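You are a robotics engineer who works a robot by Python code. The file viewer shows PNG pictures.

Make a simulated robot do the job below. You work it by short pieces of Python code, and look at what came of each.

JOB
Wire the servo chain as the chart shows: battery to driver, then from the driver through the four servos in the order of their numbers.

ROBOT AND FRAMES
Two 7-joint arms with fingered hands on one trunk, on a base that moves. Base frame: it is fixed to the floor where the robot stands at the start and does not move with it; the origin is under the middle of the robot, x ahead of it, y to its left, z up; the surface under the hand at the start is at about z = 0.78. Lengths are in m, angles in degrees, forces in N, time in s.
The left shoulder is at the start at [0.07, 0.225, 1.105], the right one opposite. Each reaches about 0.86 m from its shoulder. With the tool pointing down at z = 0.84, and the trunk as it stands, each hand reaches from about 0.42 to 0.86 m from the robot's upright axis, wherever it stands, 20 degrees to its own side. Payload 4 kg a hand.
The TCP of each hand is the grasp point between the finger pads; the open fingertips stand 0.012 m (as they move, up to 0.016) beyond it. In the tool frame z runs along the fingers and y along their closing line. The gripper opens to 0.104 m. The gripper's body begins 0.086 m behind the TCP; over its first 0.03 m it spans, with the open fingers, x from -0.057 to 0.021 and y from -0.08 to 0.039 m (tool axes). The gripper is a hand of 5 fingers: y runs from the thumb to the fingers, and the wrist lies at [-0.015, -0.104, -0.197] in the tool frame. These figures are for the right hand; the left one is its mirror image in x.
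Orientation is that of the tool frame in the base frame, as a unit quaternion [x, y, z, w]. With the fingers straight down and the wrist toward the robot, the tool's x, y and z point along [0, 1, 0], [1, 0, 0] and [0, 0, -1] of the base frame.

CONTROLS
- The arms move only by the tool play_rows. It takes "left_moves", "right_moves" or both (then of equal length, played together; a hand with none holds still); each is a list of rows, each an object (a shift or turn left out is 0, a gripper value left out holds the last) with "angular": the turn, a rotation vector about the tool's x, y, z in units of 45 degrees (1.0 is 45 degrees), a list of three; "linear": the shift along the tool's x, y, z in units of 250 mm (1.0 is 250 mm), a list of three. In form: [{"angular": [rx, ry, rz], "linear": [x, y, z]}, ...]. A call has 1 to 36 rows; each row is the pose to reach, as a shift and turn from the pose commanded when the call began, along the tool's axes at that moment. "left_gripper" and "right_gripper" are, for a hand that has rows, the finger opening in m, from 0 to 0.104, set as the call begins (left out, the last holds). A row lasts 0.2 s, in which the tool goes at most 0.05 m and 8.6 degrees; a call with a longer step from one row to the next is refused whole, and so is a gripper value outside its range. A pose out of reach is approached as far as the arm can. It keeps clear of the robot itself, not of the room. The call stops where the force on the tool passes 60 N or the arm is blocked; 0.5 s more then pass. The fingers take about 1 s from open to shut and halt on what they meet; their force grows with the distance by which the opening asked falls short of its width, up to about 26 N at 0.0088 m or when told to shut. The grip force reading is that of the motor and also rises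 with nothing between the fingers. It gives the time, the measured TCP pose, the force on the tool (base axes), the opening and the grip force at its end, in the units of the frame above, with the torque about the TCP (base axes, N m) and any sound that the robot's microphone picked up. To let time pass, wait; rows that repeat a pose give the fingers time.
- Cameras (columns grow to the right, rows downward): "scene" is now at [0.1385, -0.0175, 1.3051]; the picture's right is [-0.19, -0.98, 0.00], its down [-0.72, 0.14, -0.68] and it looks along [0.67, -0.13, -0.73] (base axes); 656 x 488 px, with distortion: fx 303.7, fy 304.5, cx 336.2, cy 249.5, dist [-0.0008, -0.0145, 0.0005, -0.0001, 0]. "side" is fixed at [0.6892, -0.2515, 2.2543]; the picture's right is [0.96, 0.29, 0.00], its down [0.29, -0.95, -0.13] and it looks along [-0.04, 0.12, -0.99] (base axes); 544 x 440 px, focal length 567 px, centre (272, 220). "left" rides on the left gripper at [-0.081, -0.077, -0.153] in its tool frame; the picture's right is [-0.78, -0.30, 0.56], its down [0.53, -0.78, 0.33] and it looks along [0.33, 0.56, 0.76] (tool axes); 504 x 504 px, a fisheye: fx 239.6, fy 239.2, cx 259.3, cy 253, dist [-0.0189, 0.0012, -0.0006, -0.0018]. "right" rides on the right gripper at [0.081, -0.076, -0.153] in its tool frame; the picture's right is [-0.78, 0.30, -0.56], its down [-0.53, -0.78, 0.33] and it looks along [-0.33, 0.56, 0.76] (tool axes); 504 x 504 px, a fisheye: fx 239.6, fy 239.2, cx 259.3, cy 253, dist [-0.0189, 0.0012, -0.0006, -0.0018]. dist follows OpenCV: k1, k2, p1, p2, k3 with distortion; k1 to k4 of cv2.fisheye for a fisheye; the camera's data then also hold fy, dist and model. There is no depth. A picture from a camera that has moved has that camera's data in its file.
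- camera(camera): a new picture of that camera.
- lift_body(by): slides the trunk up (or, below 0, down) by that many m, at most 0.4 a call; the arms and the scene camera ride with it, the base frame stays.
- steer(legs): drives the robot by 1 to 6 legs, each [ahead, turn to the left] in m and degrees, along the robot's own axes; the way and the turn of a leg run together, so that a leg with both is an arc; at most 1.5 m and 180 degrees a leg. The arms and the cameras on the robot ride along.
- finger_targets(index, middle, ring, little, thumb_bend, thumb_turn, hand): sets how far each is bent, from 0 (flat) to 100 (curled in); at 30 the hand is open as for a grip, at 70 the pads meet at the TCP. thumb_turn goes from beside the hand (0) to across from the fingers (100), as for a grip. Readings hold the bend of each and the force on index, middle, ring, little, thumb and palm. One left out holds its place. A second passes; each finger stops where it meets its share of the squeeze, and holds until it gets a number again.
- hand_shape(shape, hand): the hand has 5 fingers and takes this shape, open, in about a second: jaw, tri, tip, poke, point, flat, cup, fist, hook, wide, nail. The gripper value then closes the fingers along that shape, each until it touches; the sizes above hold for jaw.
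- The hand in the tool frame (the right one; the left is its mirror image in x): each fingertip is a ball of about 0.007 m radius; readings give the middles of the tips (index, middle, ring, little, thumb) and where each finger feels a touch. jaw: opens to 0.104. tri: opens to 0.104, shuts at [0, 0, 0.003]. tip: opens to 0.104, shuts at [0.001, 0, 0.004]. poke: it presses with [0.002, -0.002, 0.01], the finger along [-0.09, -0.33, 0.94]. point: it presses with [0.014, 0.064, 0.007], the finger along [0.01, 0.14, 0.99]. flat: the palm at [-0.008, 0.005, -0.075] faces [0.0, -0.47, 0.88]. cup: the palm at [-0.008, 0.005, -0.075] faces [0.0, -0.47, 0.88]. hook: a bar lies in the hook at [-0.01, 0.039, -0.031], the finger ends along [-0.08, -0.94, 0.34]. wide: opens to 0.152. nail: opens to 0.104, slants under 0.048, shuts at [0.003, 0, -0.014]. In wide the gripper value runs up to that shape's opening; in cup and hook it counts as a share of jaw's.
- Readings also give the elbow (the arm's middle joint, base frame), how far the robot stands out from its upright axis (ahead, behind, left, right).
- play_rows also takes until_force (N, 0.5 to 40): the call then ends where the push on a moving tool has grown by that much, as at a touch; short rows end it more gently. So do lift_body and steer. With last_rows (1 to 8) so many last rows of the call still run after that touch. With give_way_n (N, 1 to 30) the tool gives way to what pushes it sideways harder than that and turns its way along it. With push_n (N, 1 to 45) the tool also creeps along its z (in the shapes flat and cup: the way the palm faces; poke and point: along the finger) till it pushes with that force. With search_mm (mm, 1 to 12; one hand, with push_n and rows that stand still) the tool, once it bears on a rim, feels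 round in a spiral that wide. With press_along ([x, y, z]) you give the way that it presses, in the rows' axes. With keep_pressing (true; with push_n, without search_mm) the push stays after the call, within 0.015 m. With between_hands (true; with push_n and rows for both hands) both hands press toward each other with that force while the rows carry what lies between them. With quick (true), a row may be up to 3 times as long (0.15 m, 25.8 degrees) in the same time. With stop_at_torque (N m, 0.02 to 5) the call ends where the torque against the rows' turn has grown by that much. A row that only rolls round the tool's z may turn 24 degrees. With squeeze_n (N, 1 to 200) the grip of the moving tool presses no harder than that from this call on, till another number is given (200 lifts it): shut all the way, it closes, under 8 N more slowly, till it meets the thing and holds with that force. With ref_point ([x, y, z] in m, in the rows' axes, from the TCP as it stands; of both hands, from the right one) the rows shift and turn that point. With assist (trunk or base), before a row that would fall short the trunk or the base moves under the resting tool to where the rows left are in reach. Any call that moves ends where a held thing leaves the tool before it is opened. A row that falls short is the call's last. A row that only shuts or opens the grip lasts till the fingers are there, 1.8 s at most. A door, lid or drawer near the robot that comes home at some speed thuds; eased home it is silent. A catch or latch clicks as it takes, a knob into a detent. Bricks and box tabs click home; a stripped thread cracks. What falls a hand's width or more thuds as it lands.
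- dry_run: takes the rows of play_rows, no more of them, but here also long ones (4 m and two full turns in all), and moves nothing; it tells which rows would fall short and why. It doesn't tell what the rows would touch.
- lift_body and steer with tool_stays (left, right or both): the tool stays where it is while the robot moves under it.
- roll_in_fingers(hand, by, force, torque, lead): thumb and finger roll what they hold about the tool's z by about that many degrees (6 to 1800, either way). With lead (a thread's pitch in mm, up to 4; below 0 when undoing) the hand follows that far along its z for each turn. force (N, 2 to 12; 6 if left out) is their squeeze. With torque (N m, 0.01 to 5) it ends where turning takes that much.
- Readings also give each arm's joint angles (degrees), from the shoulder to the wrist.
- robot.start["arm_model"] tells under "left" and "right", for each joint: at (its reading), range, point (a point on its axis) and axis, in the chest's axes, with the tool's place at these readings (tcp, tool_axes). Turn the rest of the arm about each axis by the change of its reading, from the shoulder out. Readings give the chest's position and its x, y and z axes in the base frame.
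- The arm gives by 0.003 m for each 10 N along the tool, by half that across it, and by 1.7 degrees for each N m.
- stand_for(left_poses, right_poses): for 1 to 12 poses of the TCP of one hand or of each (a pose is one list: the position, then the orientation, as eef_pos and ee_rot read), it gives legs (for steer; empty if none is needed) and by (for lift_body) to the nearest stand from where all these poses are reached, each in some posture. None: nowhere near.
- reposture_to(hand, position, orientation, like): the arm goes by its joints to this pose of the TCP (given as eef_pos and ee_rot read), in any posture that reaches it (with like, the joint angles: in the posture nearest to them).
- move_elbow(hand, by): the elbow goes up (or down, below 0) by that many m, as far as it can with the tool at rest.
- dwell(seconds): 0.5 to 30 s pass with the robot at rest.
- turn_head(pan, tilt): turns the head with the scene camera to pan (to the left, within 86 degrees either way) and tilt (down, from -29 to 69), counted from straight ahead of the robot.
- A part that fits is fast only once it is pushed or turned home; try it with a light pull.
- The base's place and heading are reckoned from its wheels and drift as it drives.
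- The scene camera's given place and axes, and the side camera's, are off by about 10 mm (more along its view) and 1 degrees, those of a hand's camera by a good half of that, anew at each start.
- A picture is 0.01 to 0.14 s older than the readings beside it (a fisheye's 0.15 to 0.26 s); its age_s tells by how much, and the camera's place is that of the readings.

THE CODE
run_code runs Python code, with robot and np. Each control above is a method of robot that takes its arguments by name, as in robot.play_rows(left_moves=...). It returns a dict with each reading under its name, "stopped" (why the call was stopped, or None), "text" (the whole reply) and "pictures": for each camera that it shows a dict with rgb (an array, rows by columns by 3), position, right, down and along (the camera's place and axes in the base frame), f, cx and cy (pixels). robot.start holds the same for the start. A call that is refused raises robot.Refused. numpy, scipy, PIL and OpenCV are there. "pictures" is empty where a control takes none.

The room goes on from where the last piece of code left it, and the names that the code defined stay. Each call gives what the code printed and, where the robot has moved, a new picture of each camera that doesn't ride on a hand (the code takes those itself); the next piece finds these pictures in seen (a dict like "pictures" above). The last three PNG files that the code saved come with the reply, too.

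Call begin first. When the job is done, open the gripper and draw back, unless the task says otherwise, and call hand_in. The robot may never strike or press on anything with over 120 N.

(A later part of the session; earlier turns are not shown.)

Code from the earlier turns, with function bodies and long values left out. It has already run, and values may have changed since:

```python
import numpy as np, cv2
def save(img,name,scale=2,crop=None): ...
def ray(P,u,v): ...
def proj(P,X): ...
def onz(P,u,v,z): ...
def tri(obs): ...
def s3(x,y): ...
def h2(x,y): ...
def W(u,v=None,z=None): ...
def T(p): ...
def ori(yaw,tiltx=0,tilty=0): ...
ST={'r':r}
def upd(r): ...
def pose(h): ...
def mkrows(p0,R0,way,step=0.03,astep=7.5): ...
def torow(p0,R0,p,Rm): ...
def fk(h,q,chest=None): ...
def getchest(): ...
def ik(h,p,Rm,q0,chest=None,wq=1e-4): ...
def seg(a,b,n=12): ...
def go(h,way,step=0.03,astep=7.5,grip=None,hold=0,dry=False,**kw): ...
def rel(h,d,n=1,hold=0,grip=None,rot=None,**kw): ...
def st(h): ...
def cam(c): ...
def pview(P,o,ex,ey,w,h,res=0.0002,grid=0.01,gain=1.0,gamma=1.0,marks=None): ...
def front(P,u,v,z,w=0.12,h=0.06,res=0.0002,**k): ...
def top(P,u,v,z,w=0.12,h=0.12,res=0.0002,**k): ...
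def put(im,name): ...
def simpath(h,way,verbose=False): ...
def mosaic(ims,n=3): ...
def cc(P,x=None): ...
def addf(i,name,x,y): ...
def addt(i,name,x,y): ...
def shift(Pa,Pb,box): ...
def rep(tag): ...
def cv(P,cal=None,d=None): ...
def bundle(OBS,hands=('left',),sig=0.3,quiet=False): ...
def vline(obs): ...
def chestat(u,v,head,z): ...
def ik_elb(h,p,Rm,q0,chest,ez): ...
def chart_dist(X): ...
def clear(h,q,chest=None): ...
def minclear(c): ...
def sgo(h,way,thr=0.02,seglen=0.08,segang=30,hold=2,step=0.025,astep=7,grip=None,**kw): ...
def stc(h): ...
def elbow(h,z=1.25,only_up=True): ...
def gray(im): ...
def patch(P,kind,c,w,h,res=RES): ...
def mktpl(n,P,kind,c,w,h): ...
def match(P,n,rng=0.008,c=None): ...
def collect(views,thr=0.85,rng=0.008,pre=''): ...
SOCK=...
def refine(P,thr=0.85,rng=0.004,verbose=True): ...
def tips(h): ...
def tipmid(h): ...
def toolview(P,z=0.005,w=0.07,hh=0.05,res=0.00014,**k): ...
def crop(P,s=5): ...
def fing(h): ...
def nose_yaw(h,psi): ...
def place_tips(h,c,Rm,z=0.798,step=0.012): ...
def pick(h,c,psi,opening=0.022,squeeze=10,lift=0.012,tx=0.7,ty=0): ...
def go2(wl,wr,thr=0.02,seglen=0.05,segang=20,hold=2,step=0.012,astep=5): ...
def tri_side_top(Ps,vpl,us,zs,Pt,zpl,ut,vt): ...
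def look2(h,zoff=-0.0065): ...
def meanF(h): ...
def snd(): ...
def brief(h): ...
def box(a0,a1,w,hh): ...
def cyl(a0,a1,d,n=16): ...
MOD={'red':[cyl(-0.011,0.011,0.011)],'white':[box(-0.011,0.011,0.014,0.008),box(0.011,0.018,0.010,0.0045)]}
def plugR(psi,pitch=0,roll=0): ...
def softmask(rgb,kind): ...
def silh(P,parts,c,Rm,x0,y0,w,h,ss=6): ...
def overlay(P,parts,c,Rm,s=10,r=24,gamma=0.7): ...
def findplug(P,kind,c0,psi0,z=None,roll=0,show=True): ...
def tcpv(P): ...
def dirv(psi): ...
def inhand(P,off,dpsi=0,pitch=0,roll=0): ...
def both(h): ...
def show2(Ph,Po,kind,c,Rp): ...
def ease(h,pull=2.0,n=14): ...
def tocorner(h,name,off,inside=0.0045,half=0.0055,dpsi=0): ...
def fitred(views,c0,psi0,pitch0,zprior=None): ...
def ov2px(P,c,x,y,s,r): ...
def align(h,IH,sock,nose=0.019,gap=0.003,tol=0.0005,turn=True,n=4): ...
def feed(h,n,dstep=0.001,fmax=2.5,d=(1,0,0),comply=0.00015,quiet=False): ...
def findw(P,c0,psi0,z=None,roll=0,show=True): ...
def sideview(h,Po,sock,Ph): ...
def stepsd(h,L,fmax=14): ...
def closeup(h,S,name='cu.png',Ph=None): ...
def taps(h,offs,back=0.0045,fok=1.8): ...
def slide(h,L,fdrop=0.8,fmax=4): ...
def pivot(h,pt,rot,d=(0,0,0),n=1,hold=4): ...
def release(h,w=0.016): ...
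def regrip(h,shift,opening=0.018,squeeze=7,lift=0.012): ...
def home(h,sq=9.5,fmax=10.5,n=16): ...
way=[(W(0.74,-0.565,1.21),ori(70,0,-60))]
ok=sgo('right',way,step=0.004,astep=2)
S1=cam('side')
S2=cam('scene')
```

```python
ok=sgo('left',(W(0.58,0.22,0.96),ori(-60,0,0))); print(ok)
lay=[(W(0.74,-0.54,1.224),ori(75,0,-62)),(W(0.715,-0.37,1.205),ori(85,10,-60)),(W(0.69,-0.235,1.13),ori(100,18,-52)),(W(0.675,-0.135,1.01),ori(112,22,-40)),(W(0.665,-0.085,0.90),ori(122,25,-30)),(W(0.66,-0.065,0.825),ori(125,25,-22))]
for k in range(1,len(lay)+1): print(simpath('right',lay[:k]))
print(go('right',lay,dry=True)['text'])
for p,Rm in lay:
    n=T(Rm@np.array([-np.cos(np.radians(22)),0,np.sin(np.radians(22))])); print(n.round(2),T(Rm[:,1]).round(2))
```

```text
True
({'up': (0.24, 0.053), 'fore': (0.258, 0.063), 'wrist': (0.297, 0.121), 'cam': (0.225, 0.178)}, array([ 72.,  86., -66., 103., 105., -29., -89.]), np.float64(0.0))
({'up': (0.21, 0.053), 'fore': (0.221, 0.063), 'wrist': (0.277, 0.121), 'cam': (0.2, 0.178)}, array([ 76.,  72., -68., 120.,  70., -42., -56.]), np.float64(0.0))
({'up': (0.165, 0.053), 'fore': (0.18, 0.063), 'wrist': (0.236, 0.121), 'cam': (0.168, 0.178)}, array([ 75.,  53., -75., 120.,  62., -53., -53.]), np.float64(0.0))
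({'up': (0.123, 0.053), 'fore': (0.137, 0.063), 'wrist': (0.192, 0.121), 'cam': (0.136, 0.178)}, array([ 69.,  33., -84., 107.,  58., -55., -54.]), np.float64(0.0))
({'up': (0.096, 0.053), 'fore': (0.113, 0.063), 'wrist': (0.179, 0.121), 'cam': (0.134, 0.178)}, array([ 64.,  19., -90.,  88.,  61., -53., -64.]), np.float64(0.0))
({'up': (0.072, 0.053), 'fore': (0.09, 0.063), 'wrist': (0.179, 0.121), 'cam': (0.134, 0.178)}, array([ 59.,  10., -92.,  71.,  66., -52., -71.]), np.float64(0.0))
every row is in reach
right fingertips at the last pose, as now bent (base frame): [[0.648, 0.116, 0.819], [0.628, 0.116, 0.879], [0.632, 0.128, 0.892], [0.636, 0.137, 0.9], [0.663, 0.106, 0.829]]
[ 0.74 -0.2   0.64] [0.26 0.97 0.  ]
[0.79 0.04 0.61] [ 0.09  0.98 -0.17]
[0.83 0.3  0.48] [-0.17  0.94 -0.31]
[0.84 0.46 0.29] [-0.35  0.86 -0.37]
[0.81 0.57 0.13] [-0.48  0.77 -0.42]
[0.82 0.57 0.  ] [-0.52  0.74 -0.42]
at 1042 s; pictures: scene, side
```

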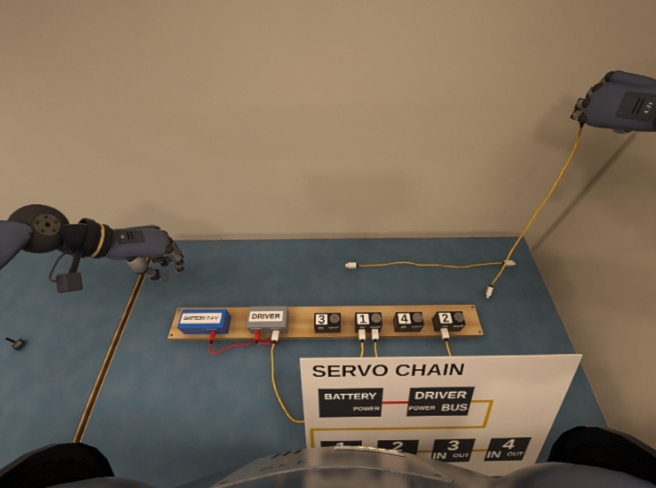

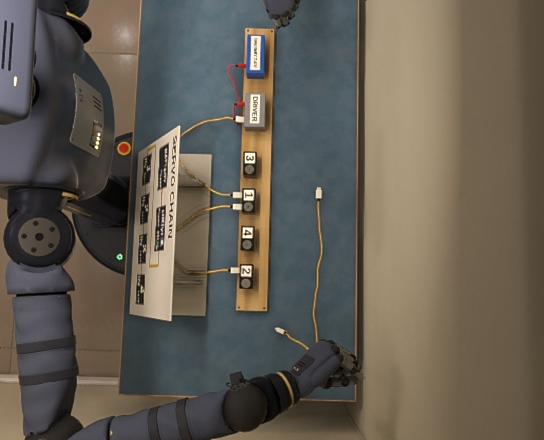

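```python
ok=sgo('right',lay[:1],step=0.004,astep=2); print(ok)
upd(robot.dwell(seconds=1.5))
S1=cam('side'); a=top(S1,0.64,-0.45,0.785,0.4,0.3,0.0007,grid=0.05)
if ok: ok=sgo('right',lay[1:3],step=0.012,astep=4); print(ok); st('right'); brief('right')
S1=cam('side'); S2=cam('scene')
put(mosaic([a,top(S2,0.64,-0.45,0.785,0.4,0.3,0.0007,grid=0.05)],2),'a.png')
```

```text
True
True
right t 1054.2 uvz [ 0.6875 -0.235   1.1308] yaw 100.0 zax [ 0.81  -0.046 -0.585] F [-0.2 -0.5 -0.4] w 0.0061 gf 6.1 q [71.0, 53.0, -72.0, 121.0, 60.0, -53.0, -52.0] elb [ 0.416 -0.595  1.248]
[ 0.6875 -0.235   1.1308] F [-0.44  0.31 -0.03] sep 20.6 tipz 4.3 3.7 ff [5.6, 0.0, 0.0, 0.0, 5.6, 0.0] touch [[1.1, 4.7, 4.5], [0.5, -5.2, 3.6]]
at 1055 s; pictures: scene, side, a.png
```

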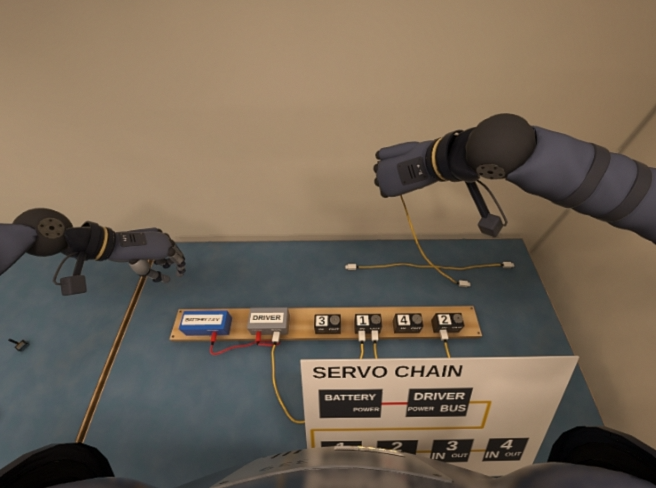

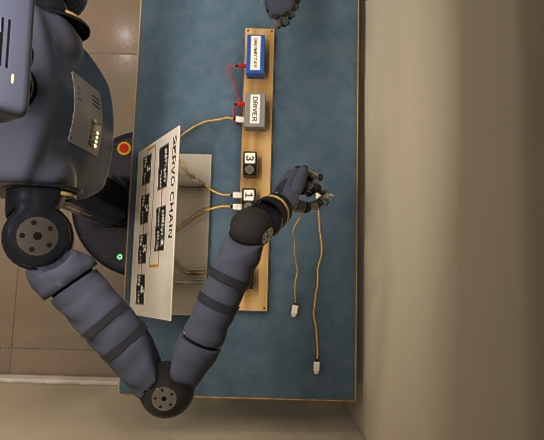

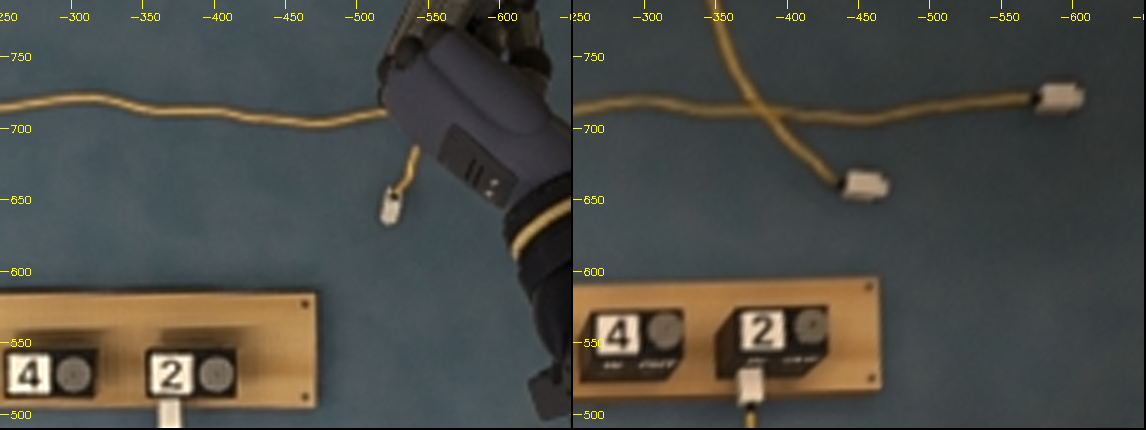

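```python
lay2=[(W(0.675,-0.115,1.01),ori(112,22,-40)),(W(0.668,-0.06,0.90),ori(125,26,-30)),(W(0.668,-0.04,0.82),ori(135,30,-22))]
print(simpath('right',lay2+[(W(0.668,-0.04,0.795),ori(135,30,-22))]))
ok=sgo('right',lay2,step=0.012,astep=4); print(ok); st('right'); brief('right'); print(tips('right'))
P=cv(cam('right')); save(P['rgb'],'b.png',2)
put(top(cam('side'),0.66,-0.3,0.785,0.7,0.25,0.0007,grid=0.05),'a.png')
```

```text
({'up': (0.062, 0.155), 'fore': (0.077, 0.157), 'wrist': (0.182, 0.148), 'cam': (0.136, 0.211)}, array([ 56.,   1., -93.,  58.,  66., -50., -86.]), np.float64(0.0))
True
right t 1066.3 uvz [ 0.6682 -0.0414  0.8195] yaw 135.3 zax [ 0.593 -0.064 -0.803] F [-0.5  0.2 -0.1] w 0.0052 gf 6.0 q [59.0, 3.0, -93.0, 63.0, 66.0, -53.0, -83.0] elb [ 0.487 -0.342  1.138]
[ 0.6682 -0.0414  0.8195] F [-0.09 -0.01 -0.17] sep 20.7 tipz 3.6 3.4 ff [6.0, 0.1, 0.1, 0.0, 6.0, 0.0] touch [[1.9, 4.5, 4.4], [-0.5, -4.2, 2.7]] 
(array([ 0.6628, -0.0367,  0.8106]), array([ 0.6765, -0.0478,  0.8218]))
at 1067 s; pictures: scene, side, b.png, a.png
```

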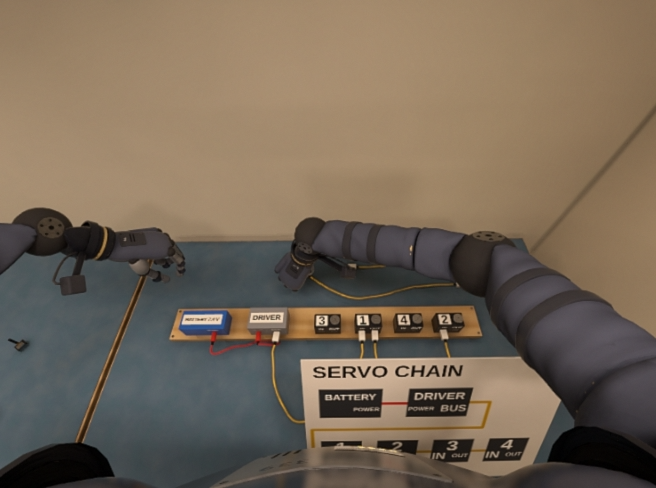

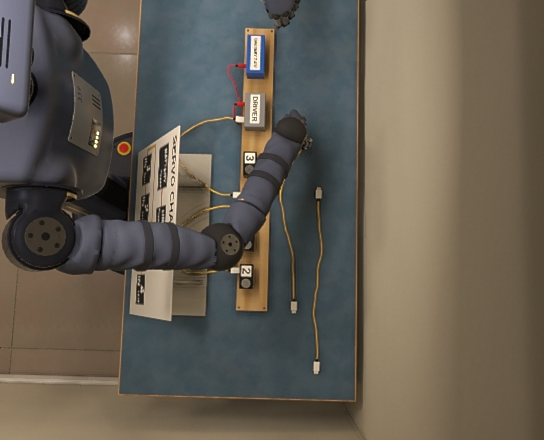

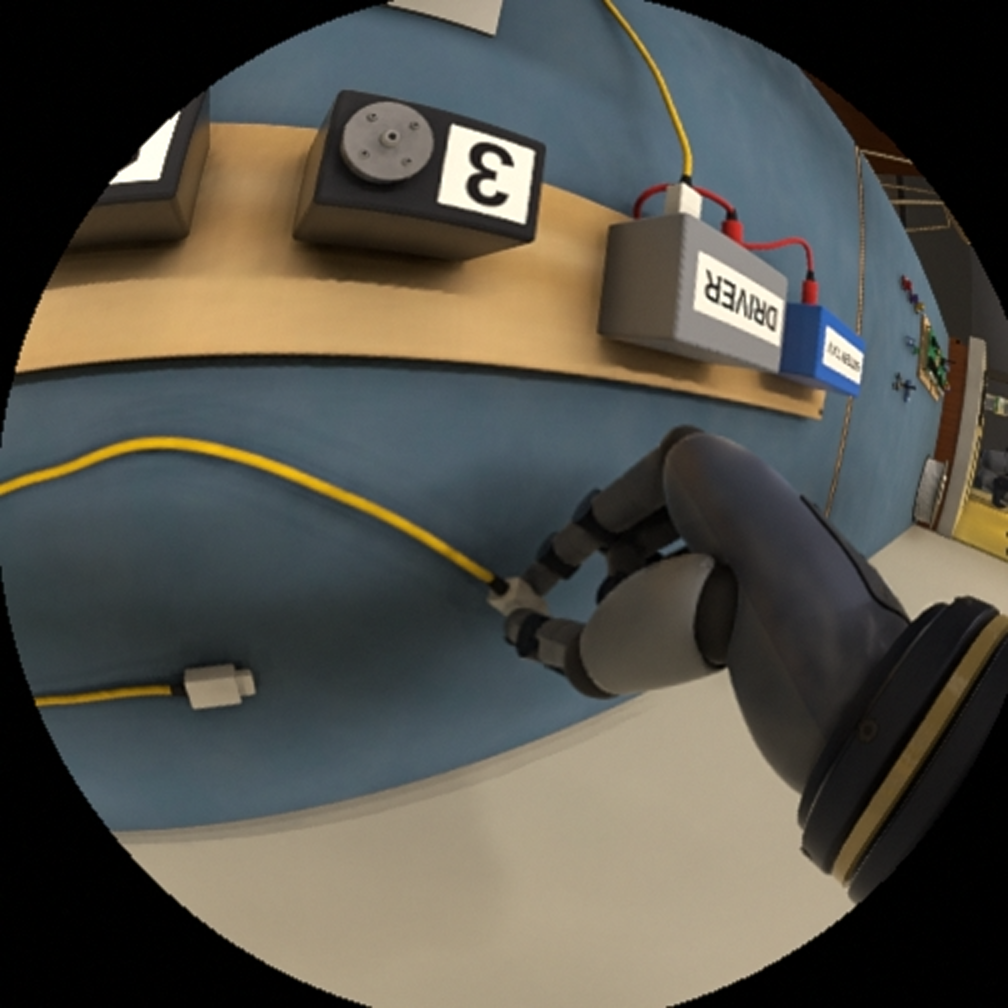

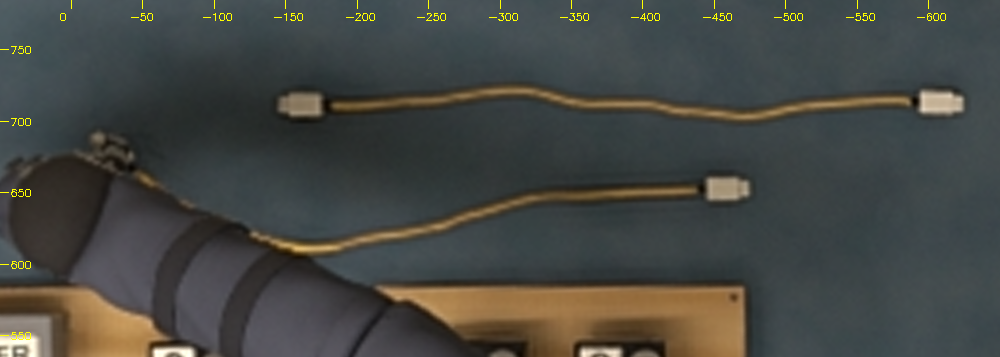

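```python
ok=sgo('right',(W(0.672,-0.036,0.812),ori(138,38,-22)),step=0.006,astep=3); print(tips('right'))
dz=0.7915-tips('right')[0][2]
r=rel('right',[0,0,dz],n=8,hold=1,until_force=1.5); brief('right'); print(tips('right')); st('right')
P0=cv(cam('right'))
r=rel('right',[0,0,0.001],n=1,hold=5,grip=0.016); brief('right'); P1=cv(cam('right'))
r=rel('right',[-0.005,0.005,0.012],n=4,hold=2,grip=0.026); brief('right'); P2=cv(cam('right'))
put(mosaic([crop(P,4) for P in (P0,P1,P2)],3),'a.png')
```

```text
(array([ 0.6681, -0.0313,  0.8019]), array([ 0.6811, -0.0406,  0.8153]))
[ 0.672  -0.0352  0.8022] F None sep 18.5 tipz 3.6 3.4 ff [6.1, 0.0, 0.0, 0.0, 6.0, 0.1] touch [[0.8, 4.4, 3.9], [0.3, -5.2, 2.9]] 
(array([ 0.6692, -0.0317,  0.7942]), array([ 0.6803, -0.0409,  0.8059]))
right t 1069.6 uvz [ 0.672  -0.0352  0.8022] yaw 137.9 zax [ 0.668 -0.105 -0.736] F [ 0.1 -0.4  0. ] w 0.0052 gf 6.3 q [58.0, -1.0, -97.0, 59.0, 59.0, -52.0, -81.0] elb [ 0.482 -0.314  1.135]
[ 0.672  -0.0353  0.8022] F [ 0.18  0.01 -0.2 ] sep 29.5 tipz 5.0 2.7 ff [0.0, 0.0, 0.0, 0.1, 0.0, 0.0] touch [None, None] 
[ 0.6666 -0.0298  0.8139] F [-0.15  0.45  0.23] sep 39.8 tipz 4.1 2.7 ff [0.1, 0.0, 0.0, 0.1, 0.0, 0.0] touch [None, None]
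at 1073 s; pictures: scene, side, a.png
```

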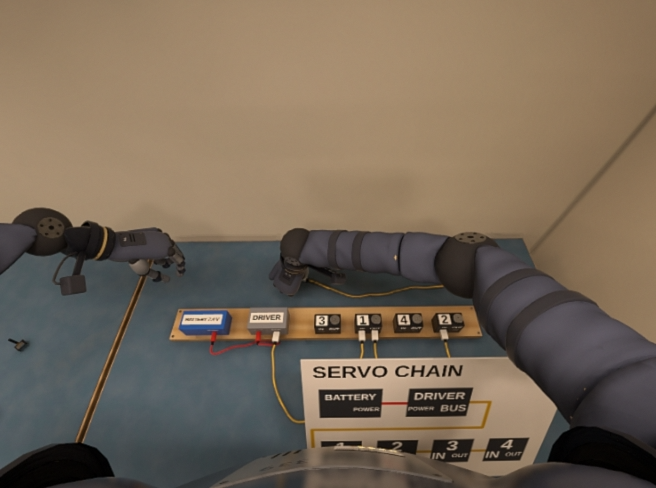

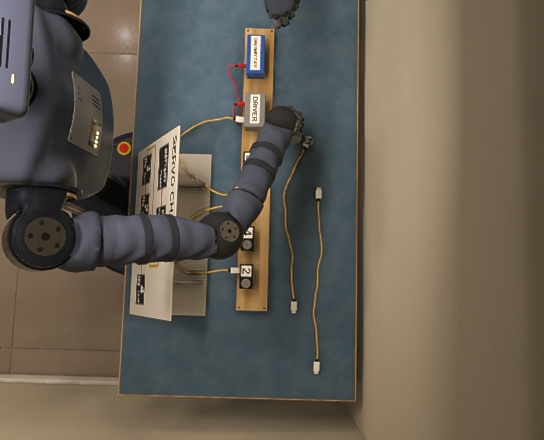

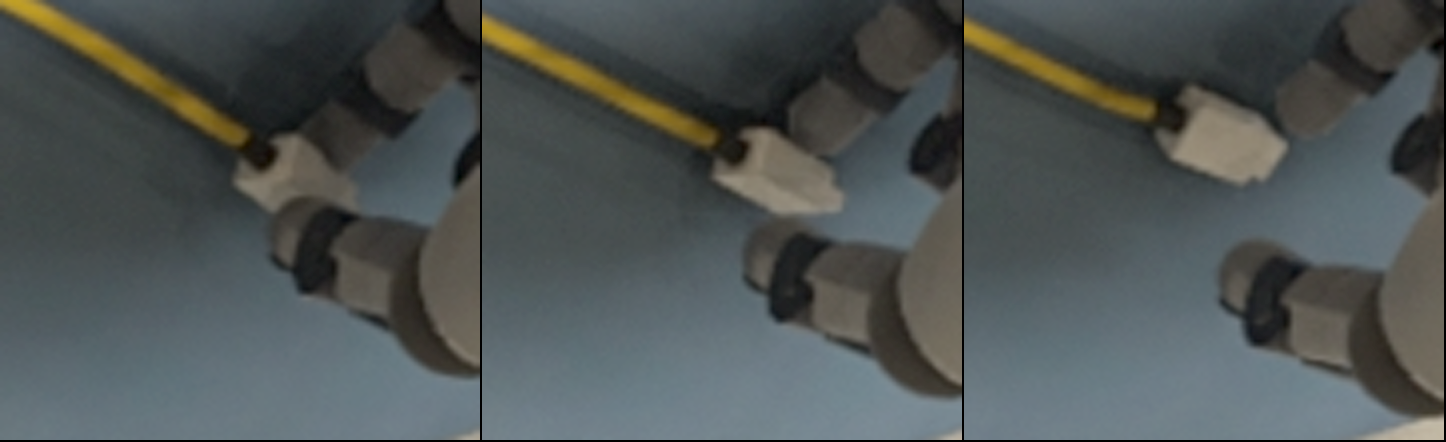

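```python
ok=sgo('right',[(W(0.66,-0.04,0.87),ori(130,25,-18)),(W(0.65,-0.25,0.92),ori(80,0,0)),(W(0.65,-0.45,0.88),ori(20,0,0)),(W(0.649,-0.465,0.825),ori(0,0,0))]); print(ok); st('right')
P=cv(cam('right')); cR,psiR=findw(P,(0.649,-0.467),-90,show=False); a=overlay(P,MOD['white'],cR,plugR(psiR))
ok=sgo('left',[(W(0.64,0.05,0.90),ori(-40,0,0)),(W(0.668,-0.035,0.835),ori(-35,0,0))],grip=0.024); print(ok); st('left')
P=cv(cam('left')); cL,psiL=findw(P,(0.672,-0.036),55,show=False); b=overlay(P,MOD['white'],cL,plugR(psiL))
put(mosaic([b,a],2),'fit.png'); save(P['rgb'],'b.png',2)
```

```text
True
right t 1083.8 uvz [ 0.6502 -0.4657  0.8276] yaw 0.0 zax [ 0.004 -0.005 -1.   ] F [-0.3 -0.1  0.8] w 0.0236 gf 0.0 q [62.0, 62.0, -106.0, 94.0, 19.0, -32.0, 82.0] elb [ 0.356 -0.624  1.227]
plug [ 0.6456 -0.4615  0.7843] psi -89.4
True
left t 1089.4 uvz [ 0.6678 -0.0328  0.8332] yaw -34.9 zax [-0.003  0.001 -1.   ] F [-0.2  0.3 -0.2] w 0.0256 gf 0.1 q [58.0, 34.0, -95.0, 88.0, 36.0, -36.0, 42.0] elb [0.433 0.274 1.16 ]
plug [ 0.6747 -0.0341  0.7843] psi 63.8
at 1089 s; pictures: scene, side, fit.png, b.png
```

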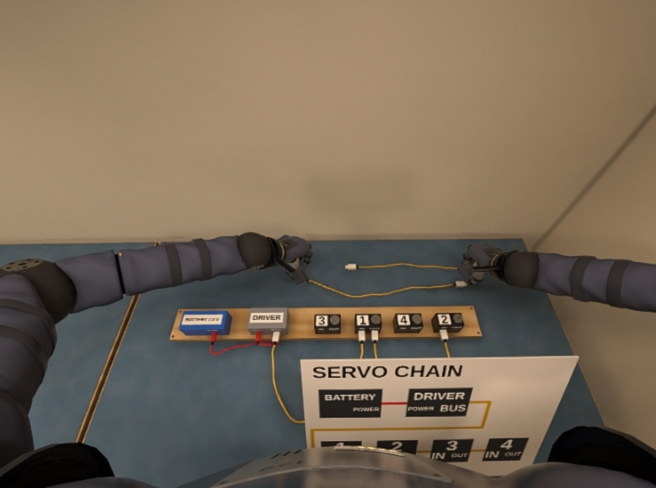

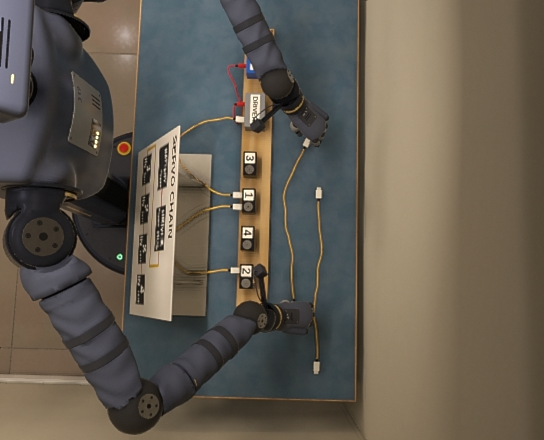

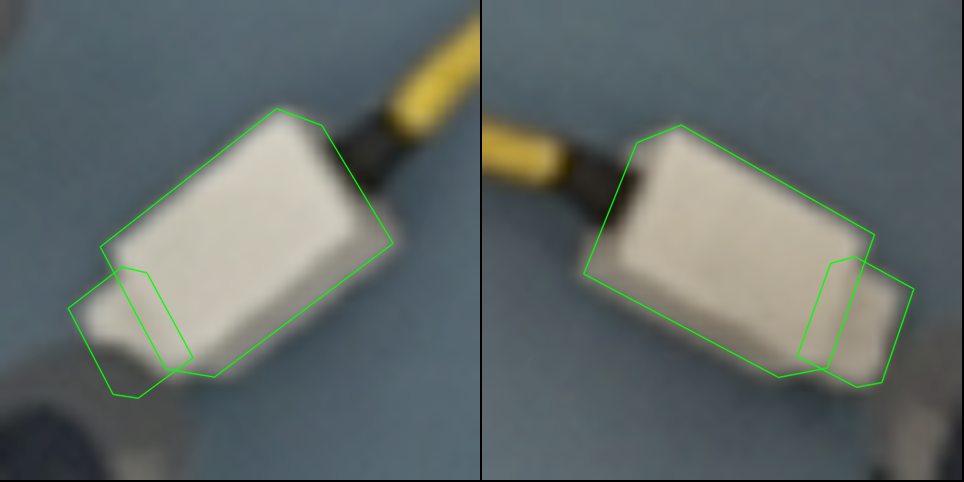

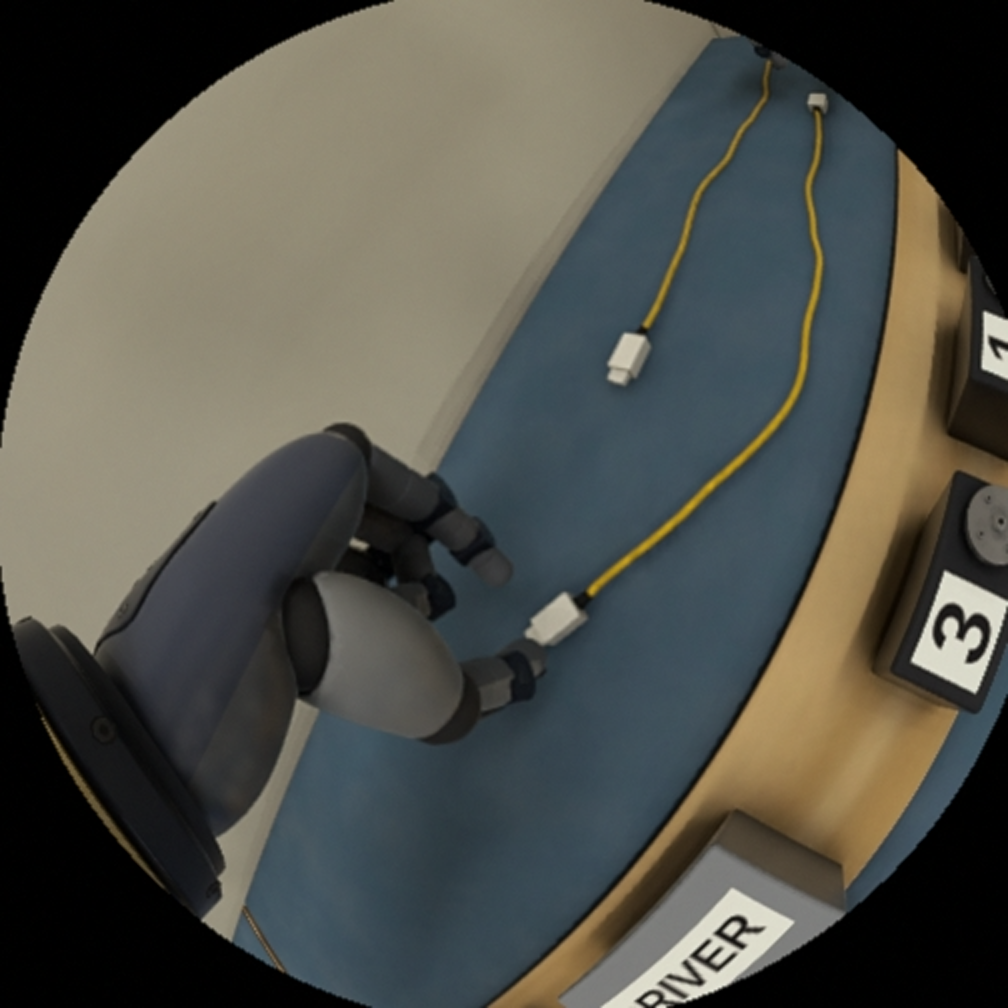

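```python
PL=pick('left',cL-0.0025*dirv(psiL)+[-0.0003,0,0],psiL,opening=0.024,squeeze=7,tx=0)
brief('left')
PR=pick('right',cR-0.004*dirv(psiR)+[-0.0005,0,0],psiR,opening=0.024,squeeze=7,tx=0)
brief('right')
IHL=dict(off=(0.002,-0.001,0.008),dpsi=0,pitch=0,roll=0); IHR=dict(off=(0.002,-0.001,0.0075),dpsi=0,pitch=0,roll=0)
def checkhands():
    ims=[]
    for h,IHx in (('left',IHL),('right',IHR)):
        P=cv(cam(h)); c,Rp=inhand(P,**IHx); ims.append(overlay(P,MOD['whitefull'],c,Rp,s=9,r=33,gamma=0.6))
    put(mosaic(ims,2),'fit.png')
checkhands()
```

```text
STOPPED: stopped in row 11 (left hand): the force on the tool changed by as much as was asked; the commanded pose now lies on the row's line, as far along as the tool got
left t 1094.7 uvz [ 0.6746 -0.0375  0.7924] yaw -26.2 zax [ 0.004 -0.    -1.   ] F [0.  1.1 1.2] w 0.0236 gf 0.0 q [51.0, 29.0, -92.0, 81.0, 26.0, -38.0, 53.0] elb [0.426 0.251 1.125]
  tips [0.0008, 0.019, 0.0043] [0.0, -0.0189, 0.0032] forces [0.0, 0.0, 0.1, 0.0, 1.5, 0.0] bend [60.0, 93.0, 95.0, 96.0, 62.0, 100.0] w 0.0236 gf 0.0 touch [None, None, None, None, [-0.0035, -0.0226, 0.0126]]
left t 1097.3 uvz [ 0.6744 -0.0393  0.791 ] yaw -26.2 zax [ 0.005 -0.002 -1.   ] F [-0.   1.8  3.2] w 0.0173 gf 6.1 q [51.0, 29.0, -92.0, 81.0, 25.0, -38.0, 53.0] elb [0.427 0.249 1.125]
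  tips [-0.001, 0.0121, 0.0034] [-0.0007, -0.0134, 0.0021] forces [6.6, 0.0, 0.1, 0.1, 4.6, 0.0] bend [67.0, 100.0, 100.0, 100.0, 64.0, 100.0] w 0.0173 gf 6.1 touch [[-0.0024, 0.0086, 0.0057], None, None, None, [-0.0005, -0.0084, 0.0032]]
left t 1098.8 uvz [ 0.6736 -0.0373  0.8027] yaw -26.2 zax [ 0.004 -0.    -1.   ] F [-0.7  0.8 -0.1] w 0.0164 gf 6.8 q [52.0, 30.0, -91.0, 83.0, 26.0, -39.0, 53.0] elb [0.429 0.258 1.131]
  tips [-0.0018, 0.0113, 0.0029] [-0.0007, -0.0134, 0.0021] forces [4.2, 0.0, 0.0, 0.0, 4.3, 0.1] bend [67.0, 100.0, 100.0, 100.0, 64.0, 100.0] w 0.0164 gf 6.8 touch [[-0.0005, 0.0065, 0.0031], None, None, None, [-0.0002, -0.0068, 0.0025]]
[ 0.6736 -0.0373  0.8027] F [-0.   -0.05 -0.04] sep 24.7 tipz 2.9 2.1 ff [4.2, 0.0, 0.0, 0.0, 4.3, 0.1] touch [[-0.5, 6.5, 3.1], [-0.2, -6.8, 2.5]] 
STOPPED: stopped in row 11 (right hand): the force on the tool changed by as much as was asked; the commanded pose now lies on the row's line, as far along as the tool got
right t 1104.4 uvz [ 0.6474 -0.4575  0.7929] yaw 0.8 zax [ 0.004  0.005 -1.   ] F [-0.6  0.3  0.1] w 0.0229 gf 0.2 q [56.0, 58.0, -104.0, 89.0, 14.0, -30.0, 86.0] elb [ 0.364 -0.613  1.202]
  tips [0.0, 0.0185, 0.0048] [0.0001, -0.0197, 0.0037] forces [0.6, 0.0, 0.0, 0.0, 0.1, 0.0] bend [60.0, 93.0, 95.0, 96.0, 61.0, 100.0] w 0.0229 gf 0.2 touch [[0.0029, 0.0211, 0.0126], None, None, None, None]
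right t 1107.9 uvz [ 0.6459 -0.4569  0.7923] yaw 0.8 zax [ 0.006  0.005 -1.   ] F [1.2 0.4 3.3] w 0.0096 gf 7.4 q [56.0, 58.0, -104.0, 89.0, 13.0, -30.0, 86.0] elb [ 0.359 -0.613  1.2  ]
  tips [0.0013, 0.0105, 0.0045] [-0.0003, -0.0129, 0.0038] forces [9.5, 0.0, 0.0, 0.1, 6.4, 0.0] bend [66.0, 100.0, 100.0, 100.0, 66.0, 100.0] w 0.0096 gf 7.4 touch [[0.0017, 0.0089, 0.0065], None, None, None, [0.0011, -0.0069, 0.0031]]
right t 1109.5 uvz [ 0.6468 -0.458   0.8029] yaw 0.8 zax [ 0.004  0.005 -1.   ] F [-0.1 -0.3  0.3] w 0.0096 gf 6.9 q [57.0, 59.0, -104.0, 91.0, 15.0, -31.0, 84.0] elb [ 0.362 -0.618  1.208]
  tips [0.0013, 0.0105, 0.0045] [0.0007, -0.0132, 0.0025] forces [6.4, 0.1, 0.0, 0.1, 6.4, 0.0] bend [66.0, 100.0, 100.0, 100.0, 66.0, 100.0] w 0.0096 gf 6.9 touch [[0.0012, 0.0074, 0.0038], None, None, None, [0.0012, -0.0066, 0.0025]]
[ 0.6468 -0.458   0.8029] F [ 0.05 -0.22  0.43] sep 23.7 tipz 4.5 2.5 ff [6.4, 0.1, 0.0, 0.1, 6.4, 0.0] touch [[1.2, 7.4, 3.8], [1.2, -6.6, 2.5]]
at 1110 s; pictures: scene, side, pick.png, fit.png
```

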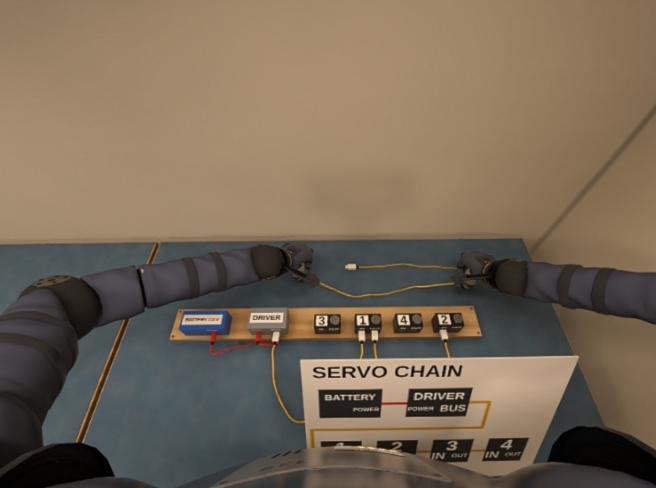

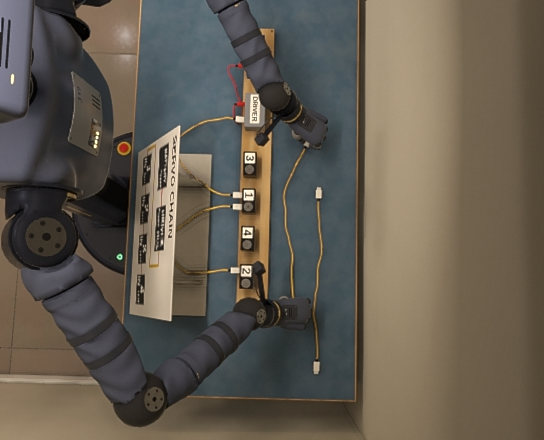

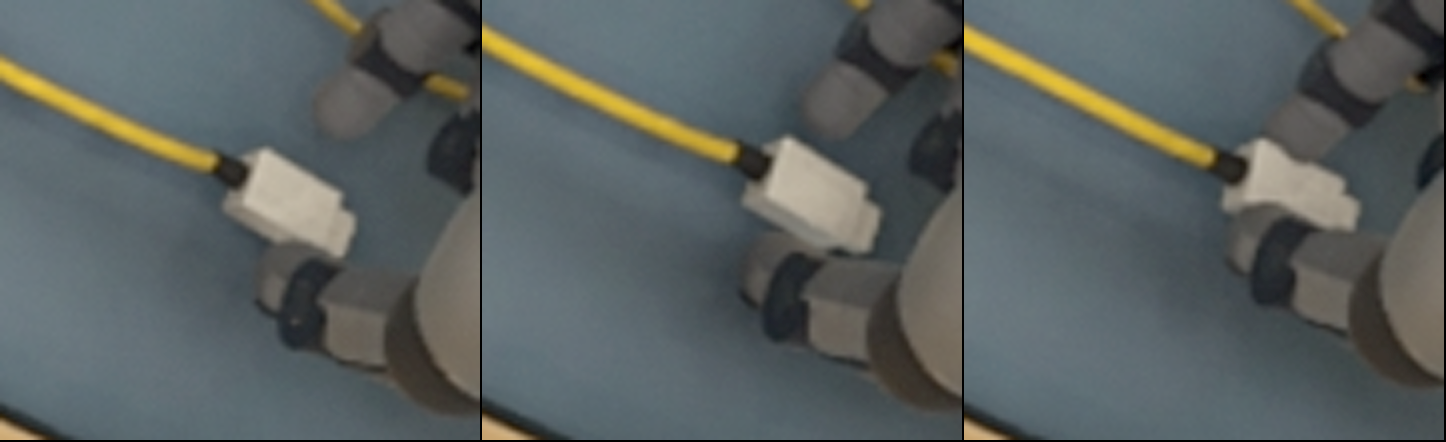

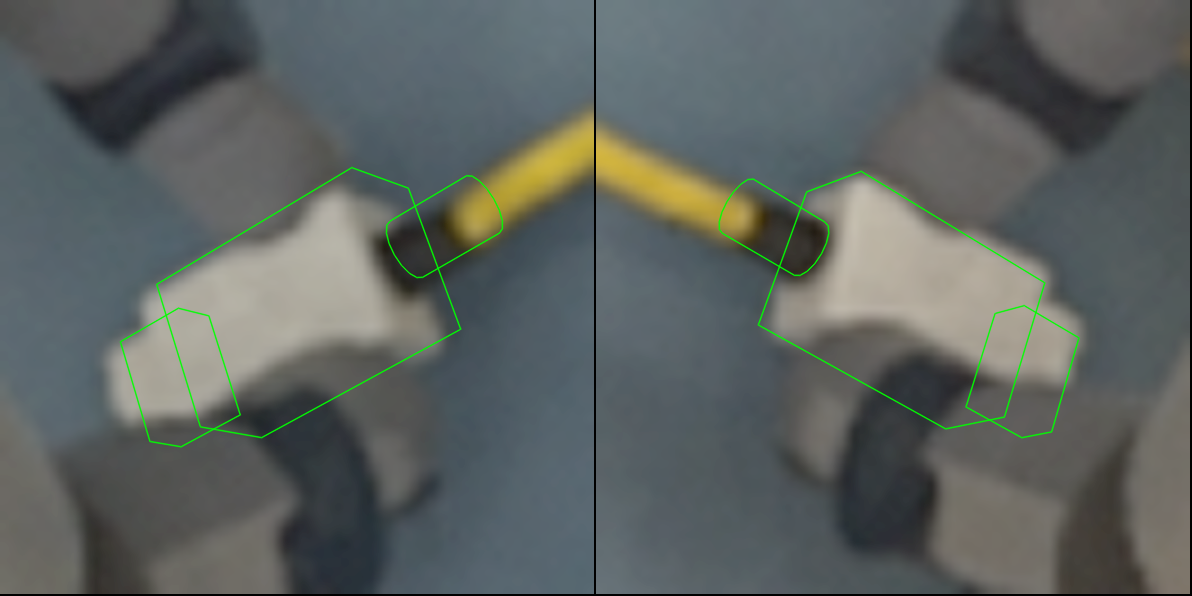

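```python
upd(robot.play_rows(left_moves=[{}]*4,left_gripper=0.0,squeeze_n=7.5)); brief('left'); fing('left')
path=[((W(0.67,-0.05,0.87),ori(-35,0,0)),(W(0.648,-0.445,0.87),ori(20,0,0))),
      ((W(0.63,-0.07,0.96),ori(-60,0,0)),(W(0.63,-0.42,0.96),ori(55,0,0))),
      ((W(0.58,-0.095,0.99),ori(-90,0,0)),(W(0.58,-0.40,0.99),ori(90,0,0))),
      ((W(0.53,-0.10,0.97),ori(-90,0,0)),(W(0.53,-0.40,0.97),ori(90,0,0)))]
for a,b in path:
    ok=go2(a,b); print(ok); brief('left'); brief('right')
    if not ok: break
put(mosaic([cam('left')['rgb'],cam('right')['rgb']],2),'a.png')
IHL=dict(off=(0.004,0.0005,0.008),dpsi=0,pitch=0,roll=0); IHR=dict(off=(0.003,-0.0005,0.0075),dpsi=3,pitch=0,roll=0)
checkhands()
```

```text
[ 0.6736 -0.0374  0.8027] F [ 0.09  0.12 -0.09] sep 25.4 tipz 3.5 1.7 ff [5.8, 0.0, 0.0, 0.0, 5.8, 0.1] touch [[-1.2, 7.1, 3.5], [-0.9, -7.2, 2.0]] 
  tips [-0.001, 0.0121, 0.0035] [0.0001, -0.0133, 0.0017] forces [5.8, 0.0, 0.0, 0.0, 5.8, 0.1] bend [65.0, 100.0, 100.0, 100.0, 65.0, 100.0] w 0.0104 gf 7.8 touch [[-0.0012, 0.0071, 0.0035], None, None, None, [-0.0009, -0.0072, 0.002]]
True
[ 0.6687 -0.0517  0.8694] F [ 0.07  0.19 -0.05] sep 25.4 tipz 3.5 1.7 ff [5.8, 0.1, 0.1, 0.0, 5.9, 0.1] touch [[-0.9, 6.7, 3.7], [0.6, -7.2, 3.1]] 
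[ 0.6471 -0.4432  0.8701] F [-0.18  0.04  0.05] sep 23.7 tipz 4.5 2.5 ff [6.4, 0.0, 0.0, 0.0, 6.3, 0.1] touch [[1.0, 7.0, 4.2], [0.6, -7.0, 2.6]] 
True
[ 0.6307 -0.0687  0.9619] F [-0.1  -0.46  0.24] sep 24.5 tipz 4.1 1.7 ff [6.7, 0.0, 0.0, 0.1, 6.8, 0.1] touch [[-0.4, 7.3, 3.2], [0.4, -6.6, 3.3]] 
[ 0.6301 -0.4214  0.9613] F [-0.65  0.38 -0.16] sep 23.7 tipz 4.5 2.5 ff [6.4, 0.0, 0.0, 0.0, 6.5, 0.0] touch [[1.5, 7.4, 4.4], [0.7, -6.8, 3.8]] 
True
[ 0.581  -0.0951  0.9878] F [-0.05 -0.13 -0.16] sep 23.4 tipz 4.1 2.7 ff [6.3, 0.0, 0.0, 0.0, 6.3, 0.0] touch [[-0.5, 6.6, 3.5], [-0.9, -6.6, 3.0]] 
[ 0.5811 -0.4005  0.9886] F [-0.09  0.1   0.07] sep 23.7 tipz 4.5 2.5 ff [6.5, 0.0, 0.0, 0.1, 6.3, 0.1] touch [[0.9, 6.5, 3.3], [1.5, -7.2, 3.0]] 
True
[ 0.5276 -0.1013  0.9688] F [ 0.04 -0.01 -0.27] sep 24.2 tipz 4.1 1.8 ff [6.7, 0.1, 0.1, 0.0, 6.6, 0.0] touch [[-1.4, 7.6, 2.9], [-0.1, -7.2, 2.7]] 
[ 0.5285 -0.3991  0.971 ] F [-0.09  0.32  0.42] sep 23.7 tipz 4.5 2.5 ff [6.5, 0.0, 0.1, 0.1, 6.3, 0.1] touch [[1.1, 7.4, 3.8], [0.9, -7.3, 2.1]]
at 1122 s; pictures: scene, side, a.png, fit.png
```

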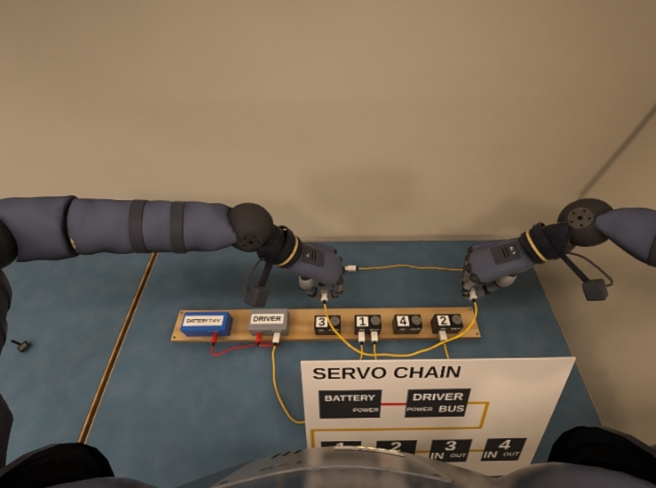

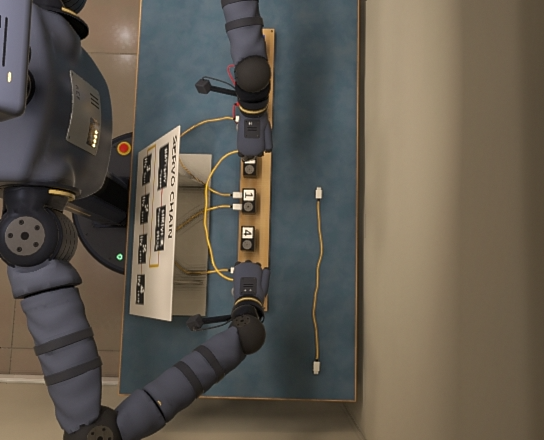

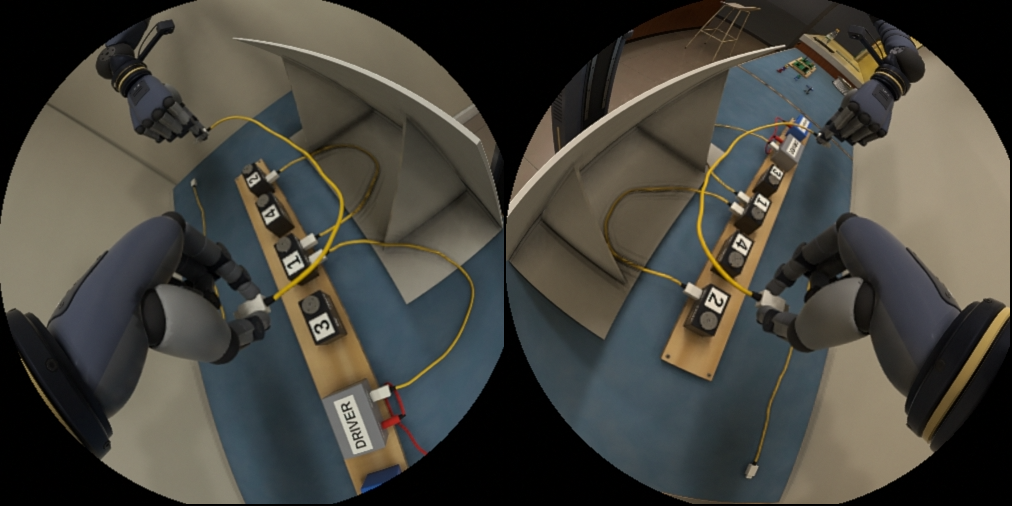

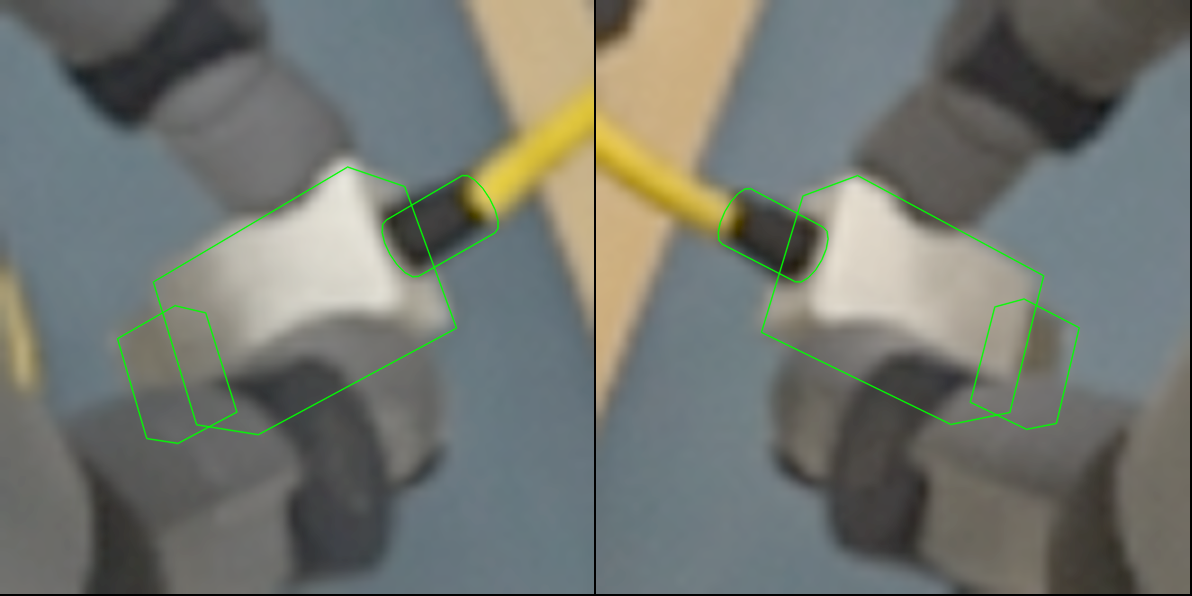

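```python
S=np.array(SOCK['2out']); print(S)
ok=go2((W(0.535,-0.12,0.915),ori(-90,0,0)),(W(0.53,-0.405,0.915),ori(90,0,0)),thr=0.012); print(ok)
if ok: ok=go2((W(0.53,-0.12,0.875),ori(-90,0,0)),(W(0.522,-0.405,0.866),ori(88,0,0)),thr=0.012); print(ok)
if ok: ok=sgo('right',(W(0.49,-0.405,0.855),ori(88,0,0)),thr=0.006,step=0.008); print(ok)
st('right'); brief('right'); print(clear('right',ST['r']['right_joint angles']))
Ph,Po=both('right'); c,Rp=inhand(Ph,**IHR); print(c); show2(Ph,Po,'whitefull',c,Rp)
put(mosaic([Ph['rgb'],Po['rgb']],2),'a.png')
```

```text
[ 0.5088 -0.4047  0.818 ]
True
True
True
right t 1127.0 uvz [ 0.4902 -0.4043  0.8555] yaw 87.7 zax [ 0.002 -0.    -1.   ] F [0.4 0.3 0.7] w 0.0097 gf 6.8 q [74.0, 70.0, -122.0, 103.0, 125.0, -30.0, -90.0] elb [ 0.33  -0.651  1.271]
[ 0.4902 -0.4043  0.8555] F [0.11 0.41 0.18] sep 23.7 tipz 4.5 2.5 ff [6.5, 0.0, 0.0, 0.0, 6.3, 0.0] touch [[0.7, 7.9, 4.5], [0.8, -6.9, 3.1]] 
{'up': (0.205, 0.076), 'fore': (0.064, 0.086), 'wrist': (0.073, 0.223), 'cam': (0.01, 0.27)}
[ 0.4941 -0.406   0.8478]
at 1127 s; pictures: scene, side, fit.png, a.png
```

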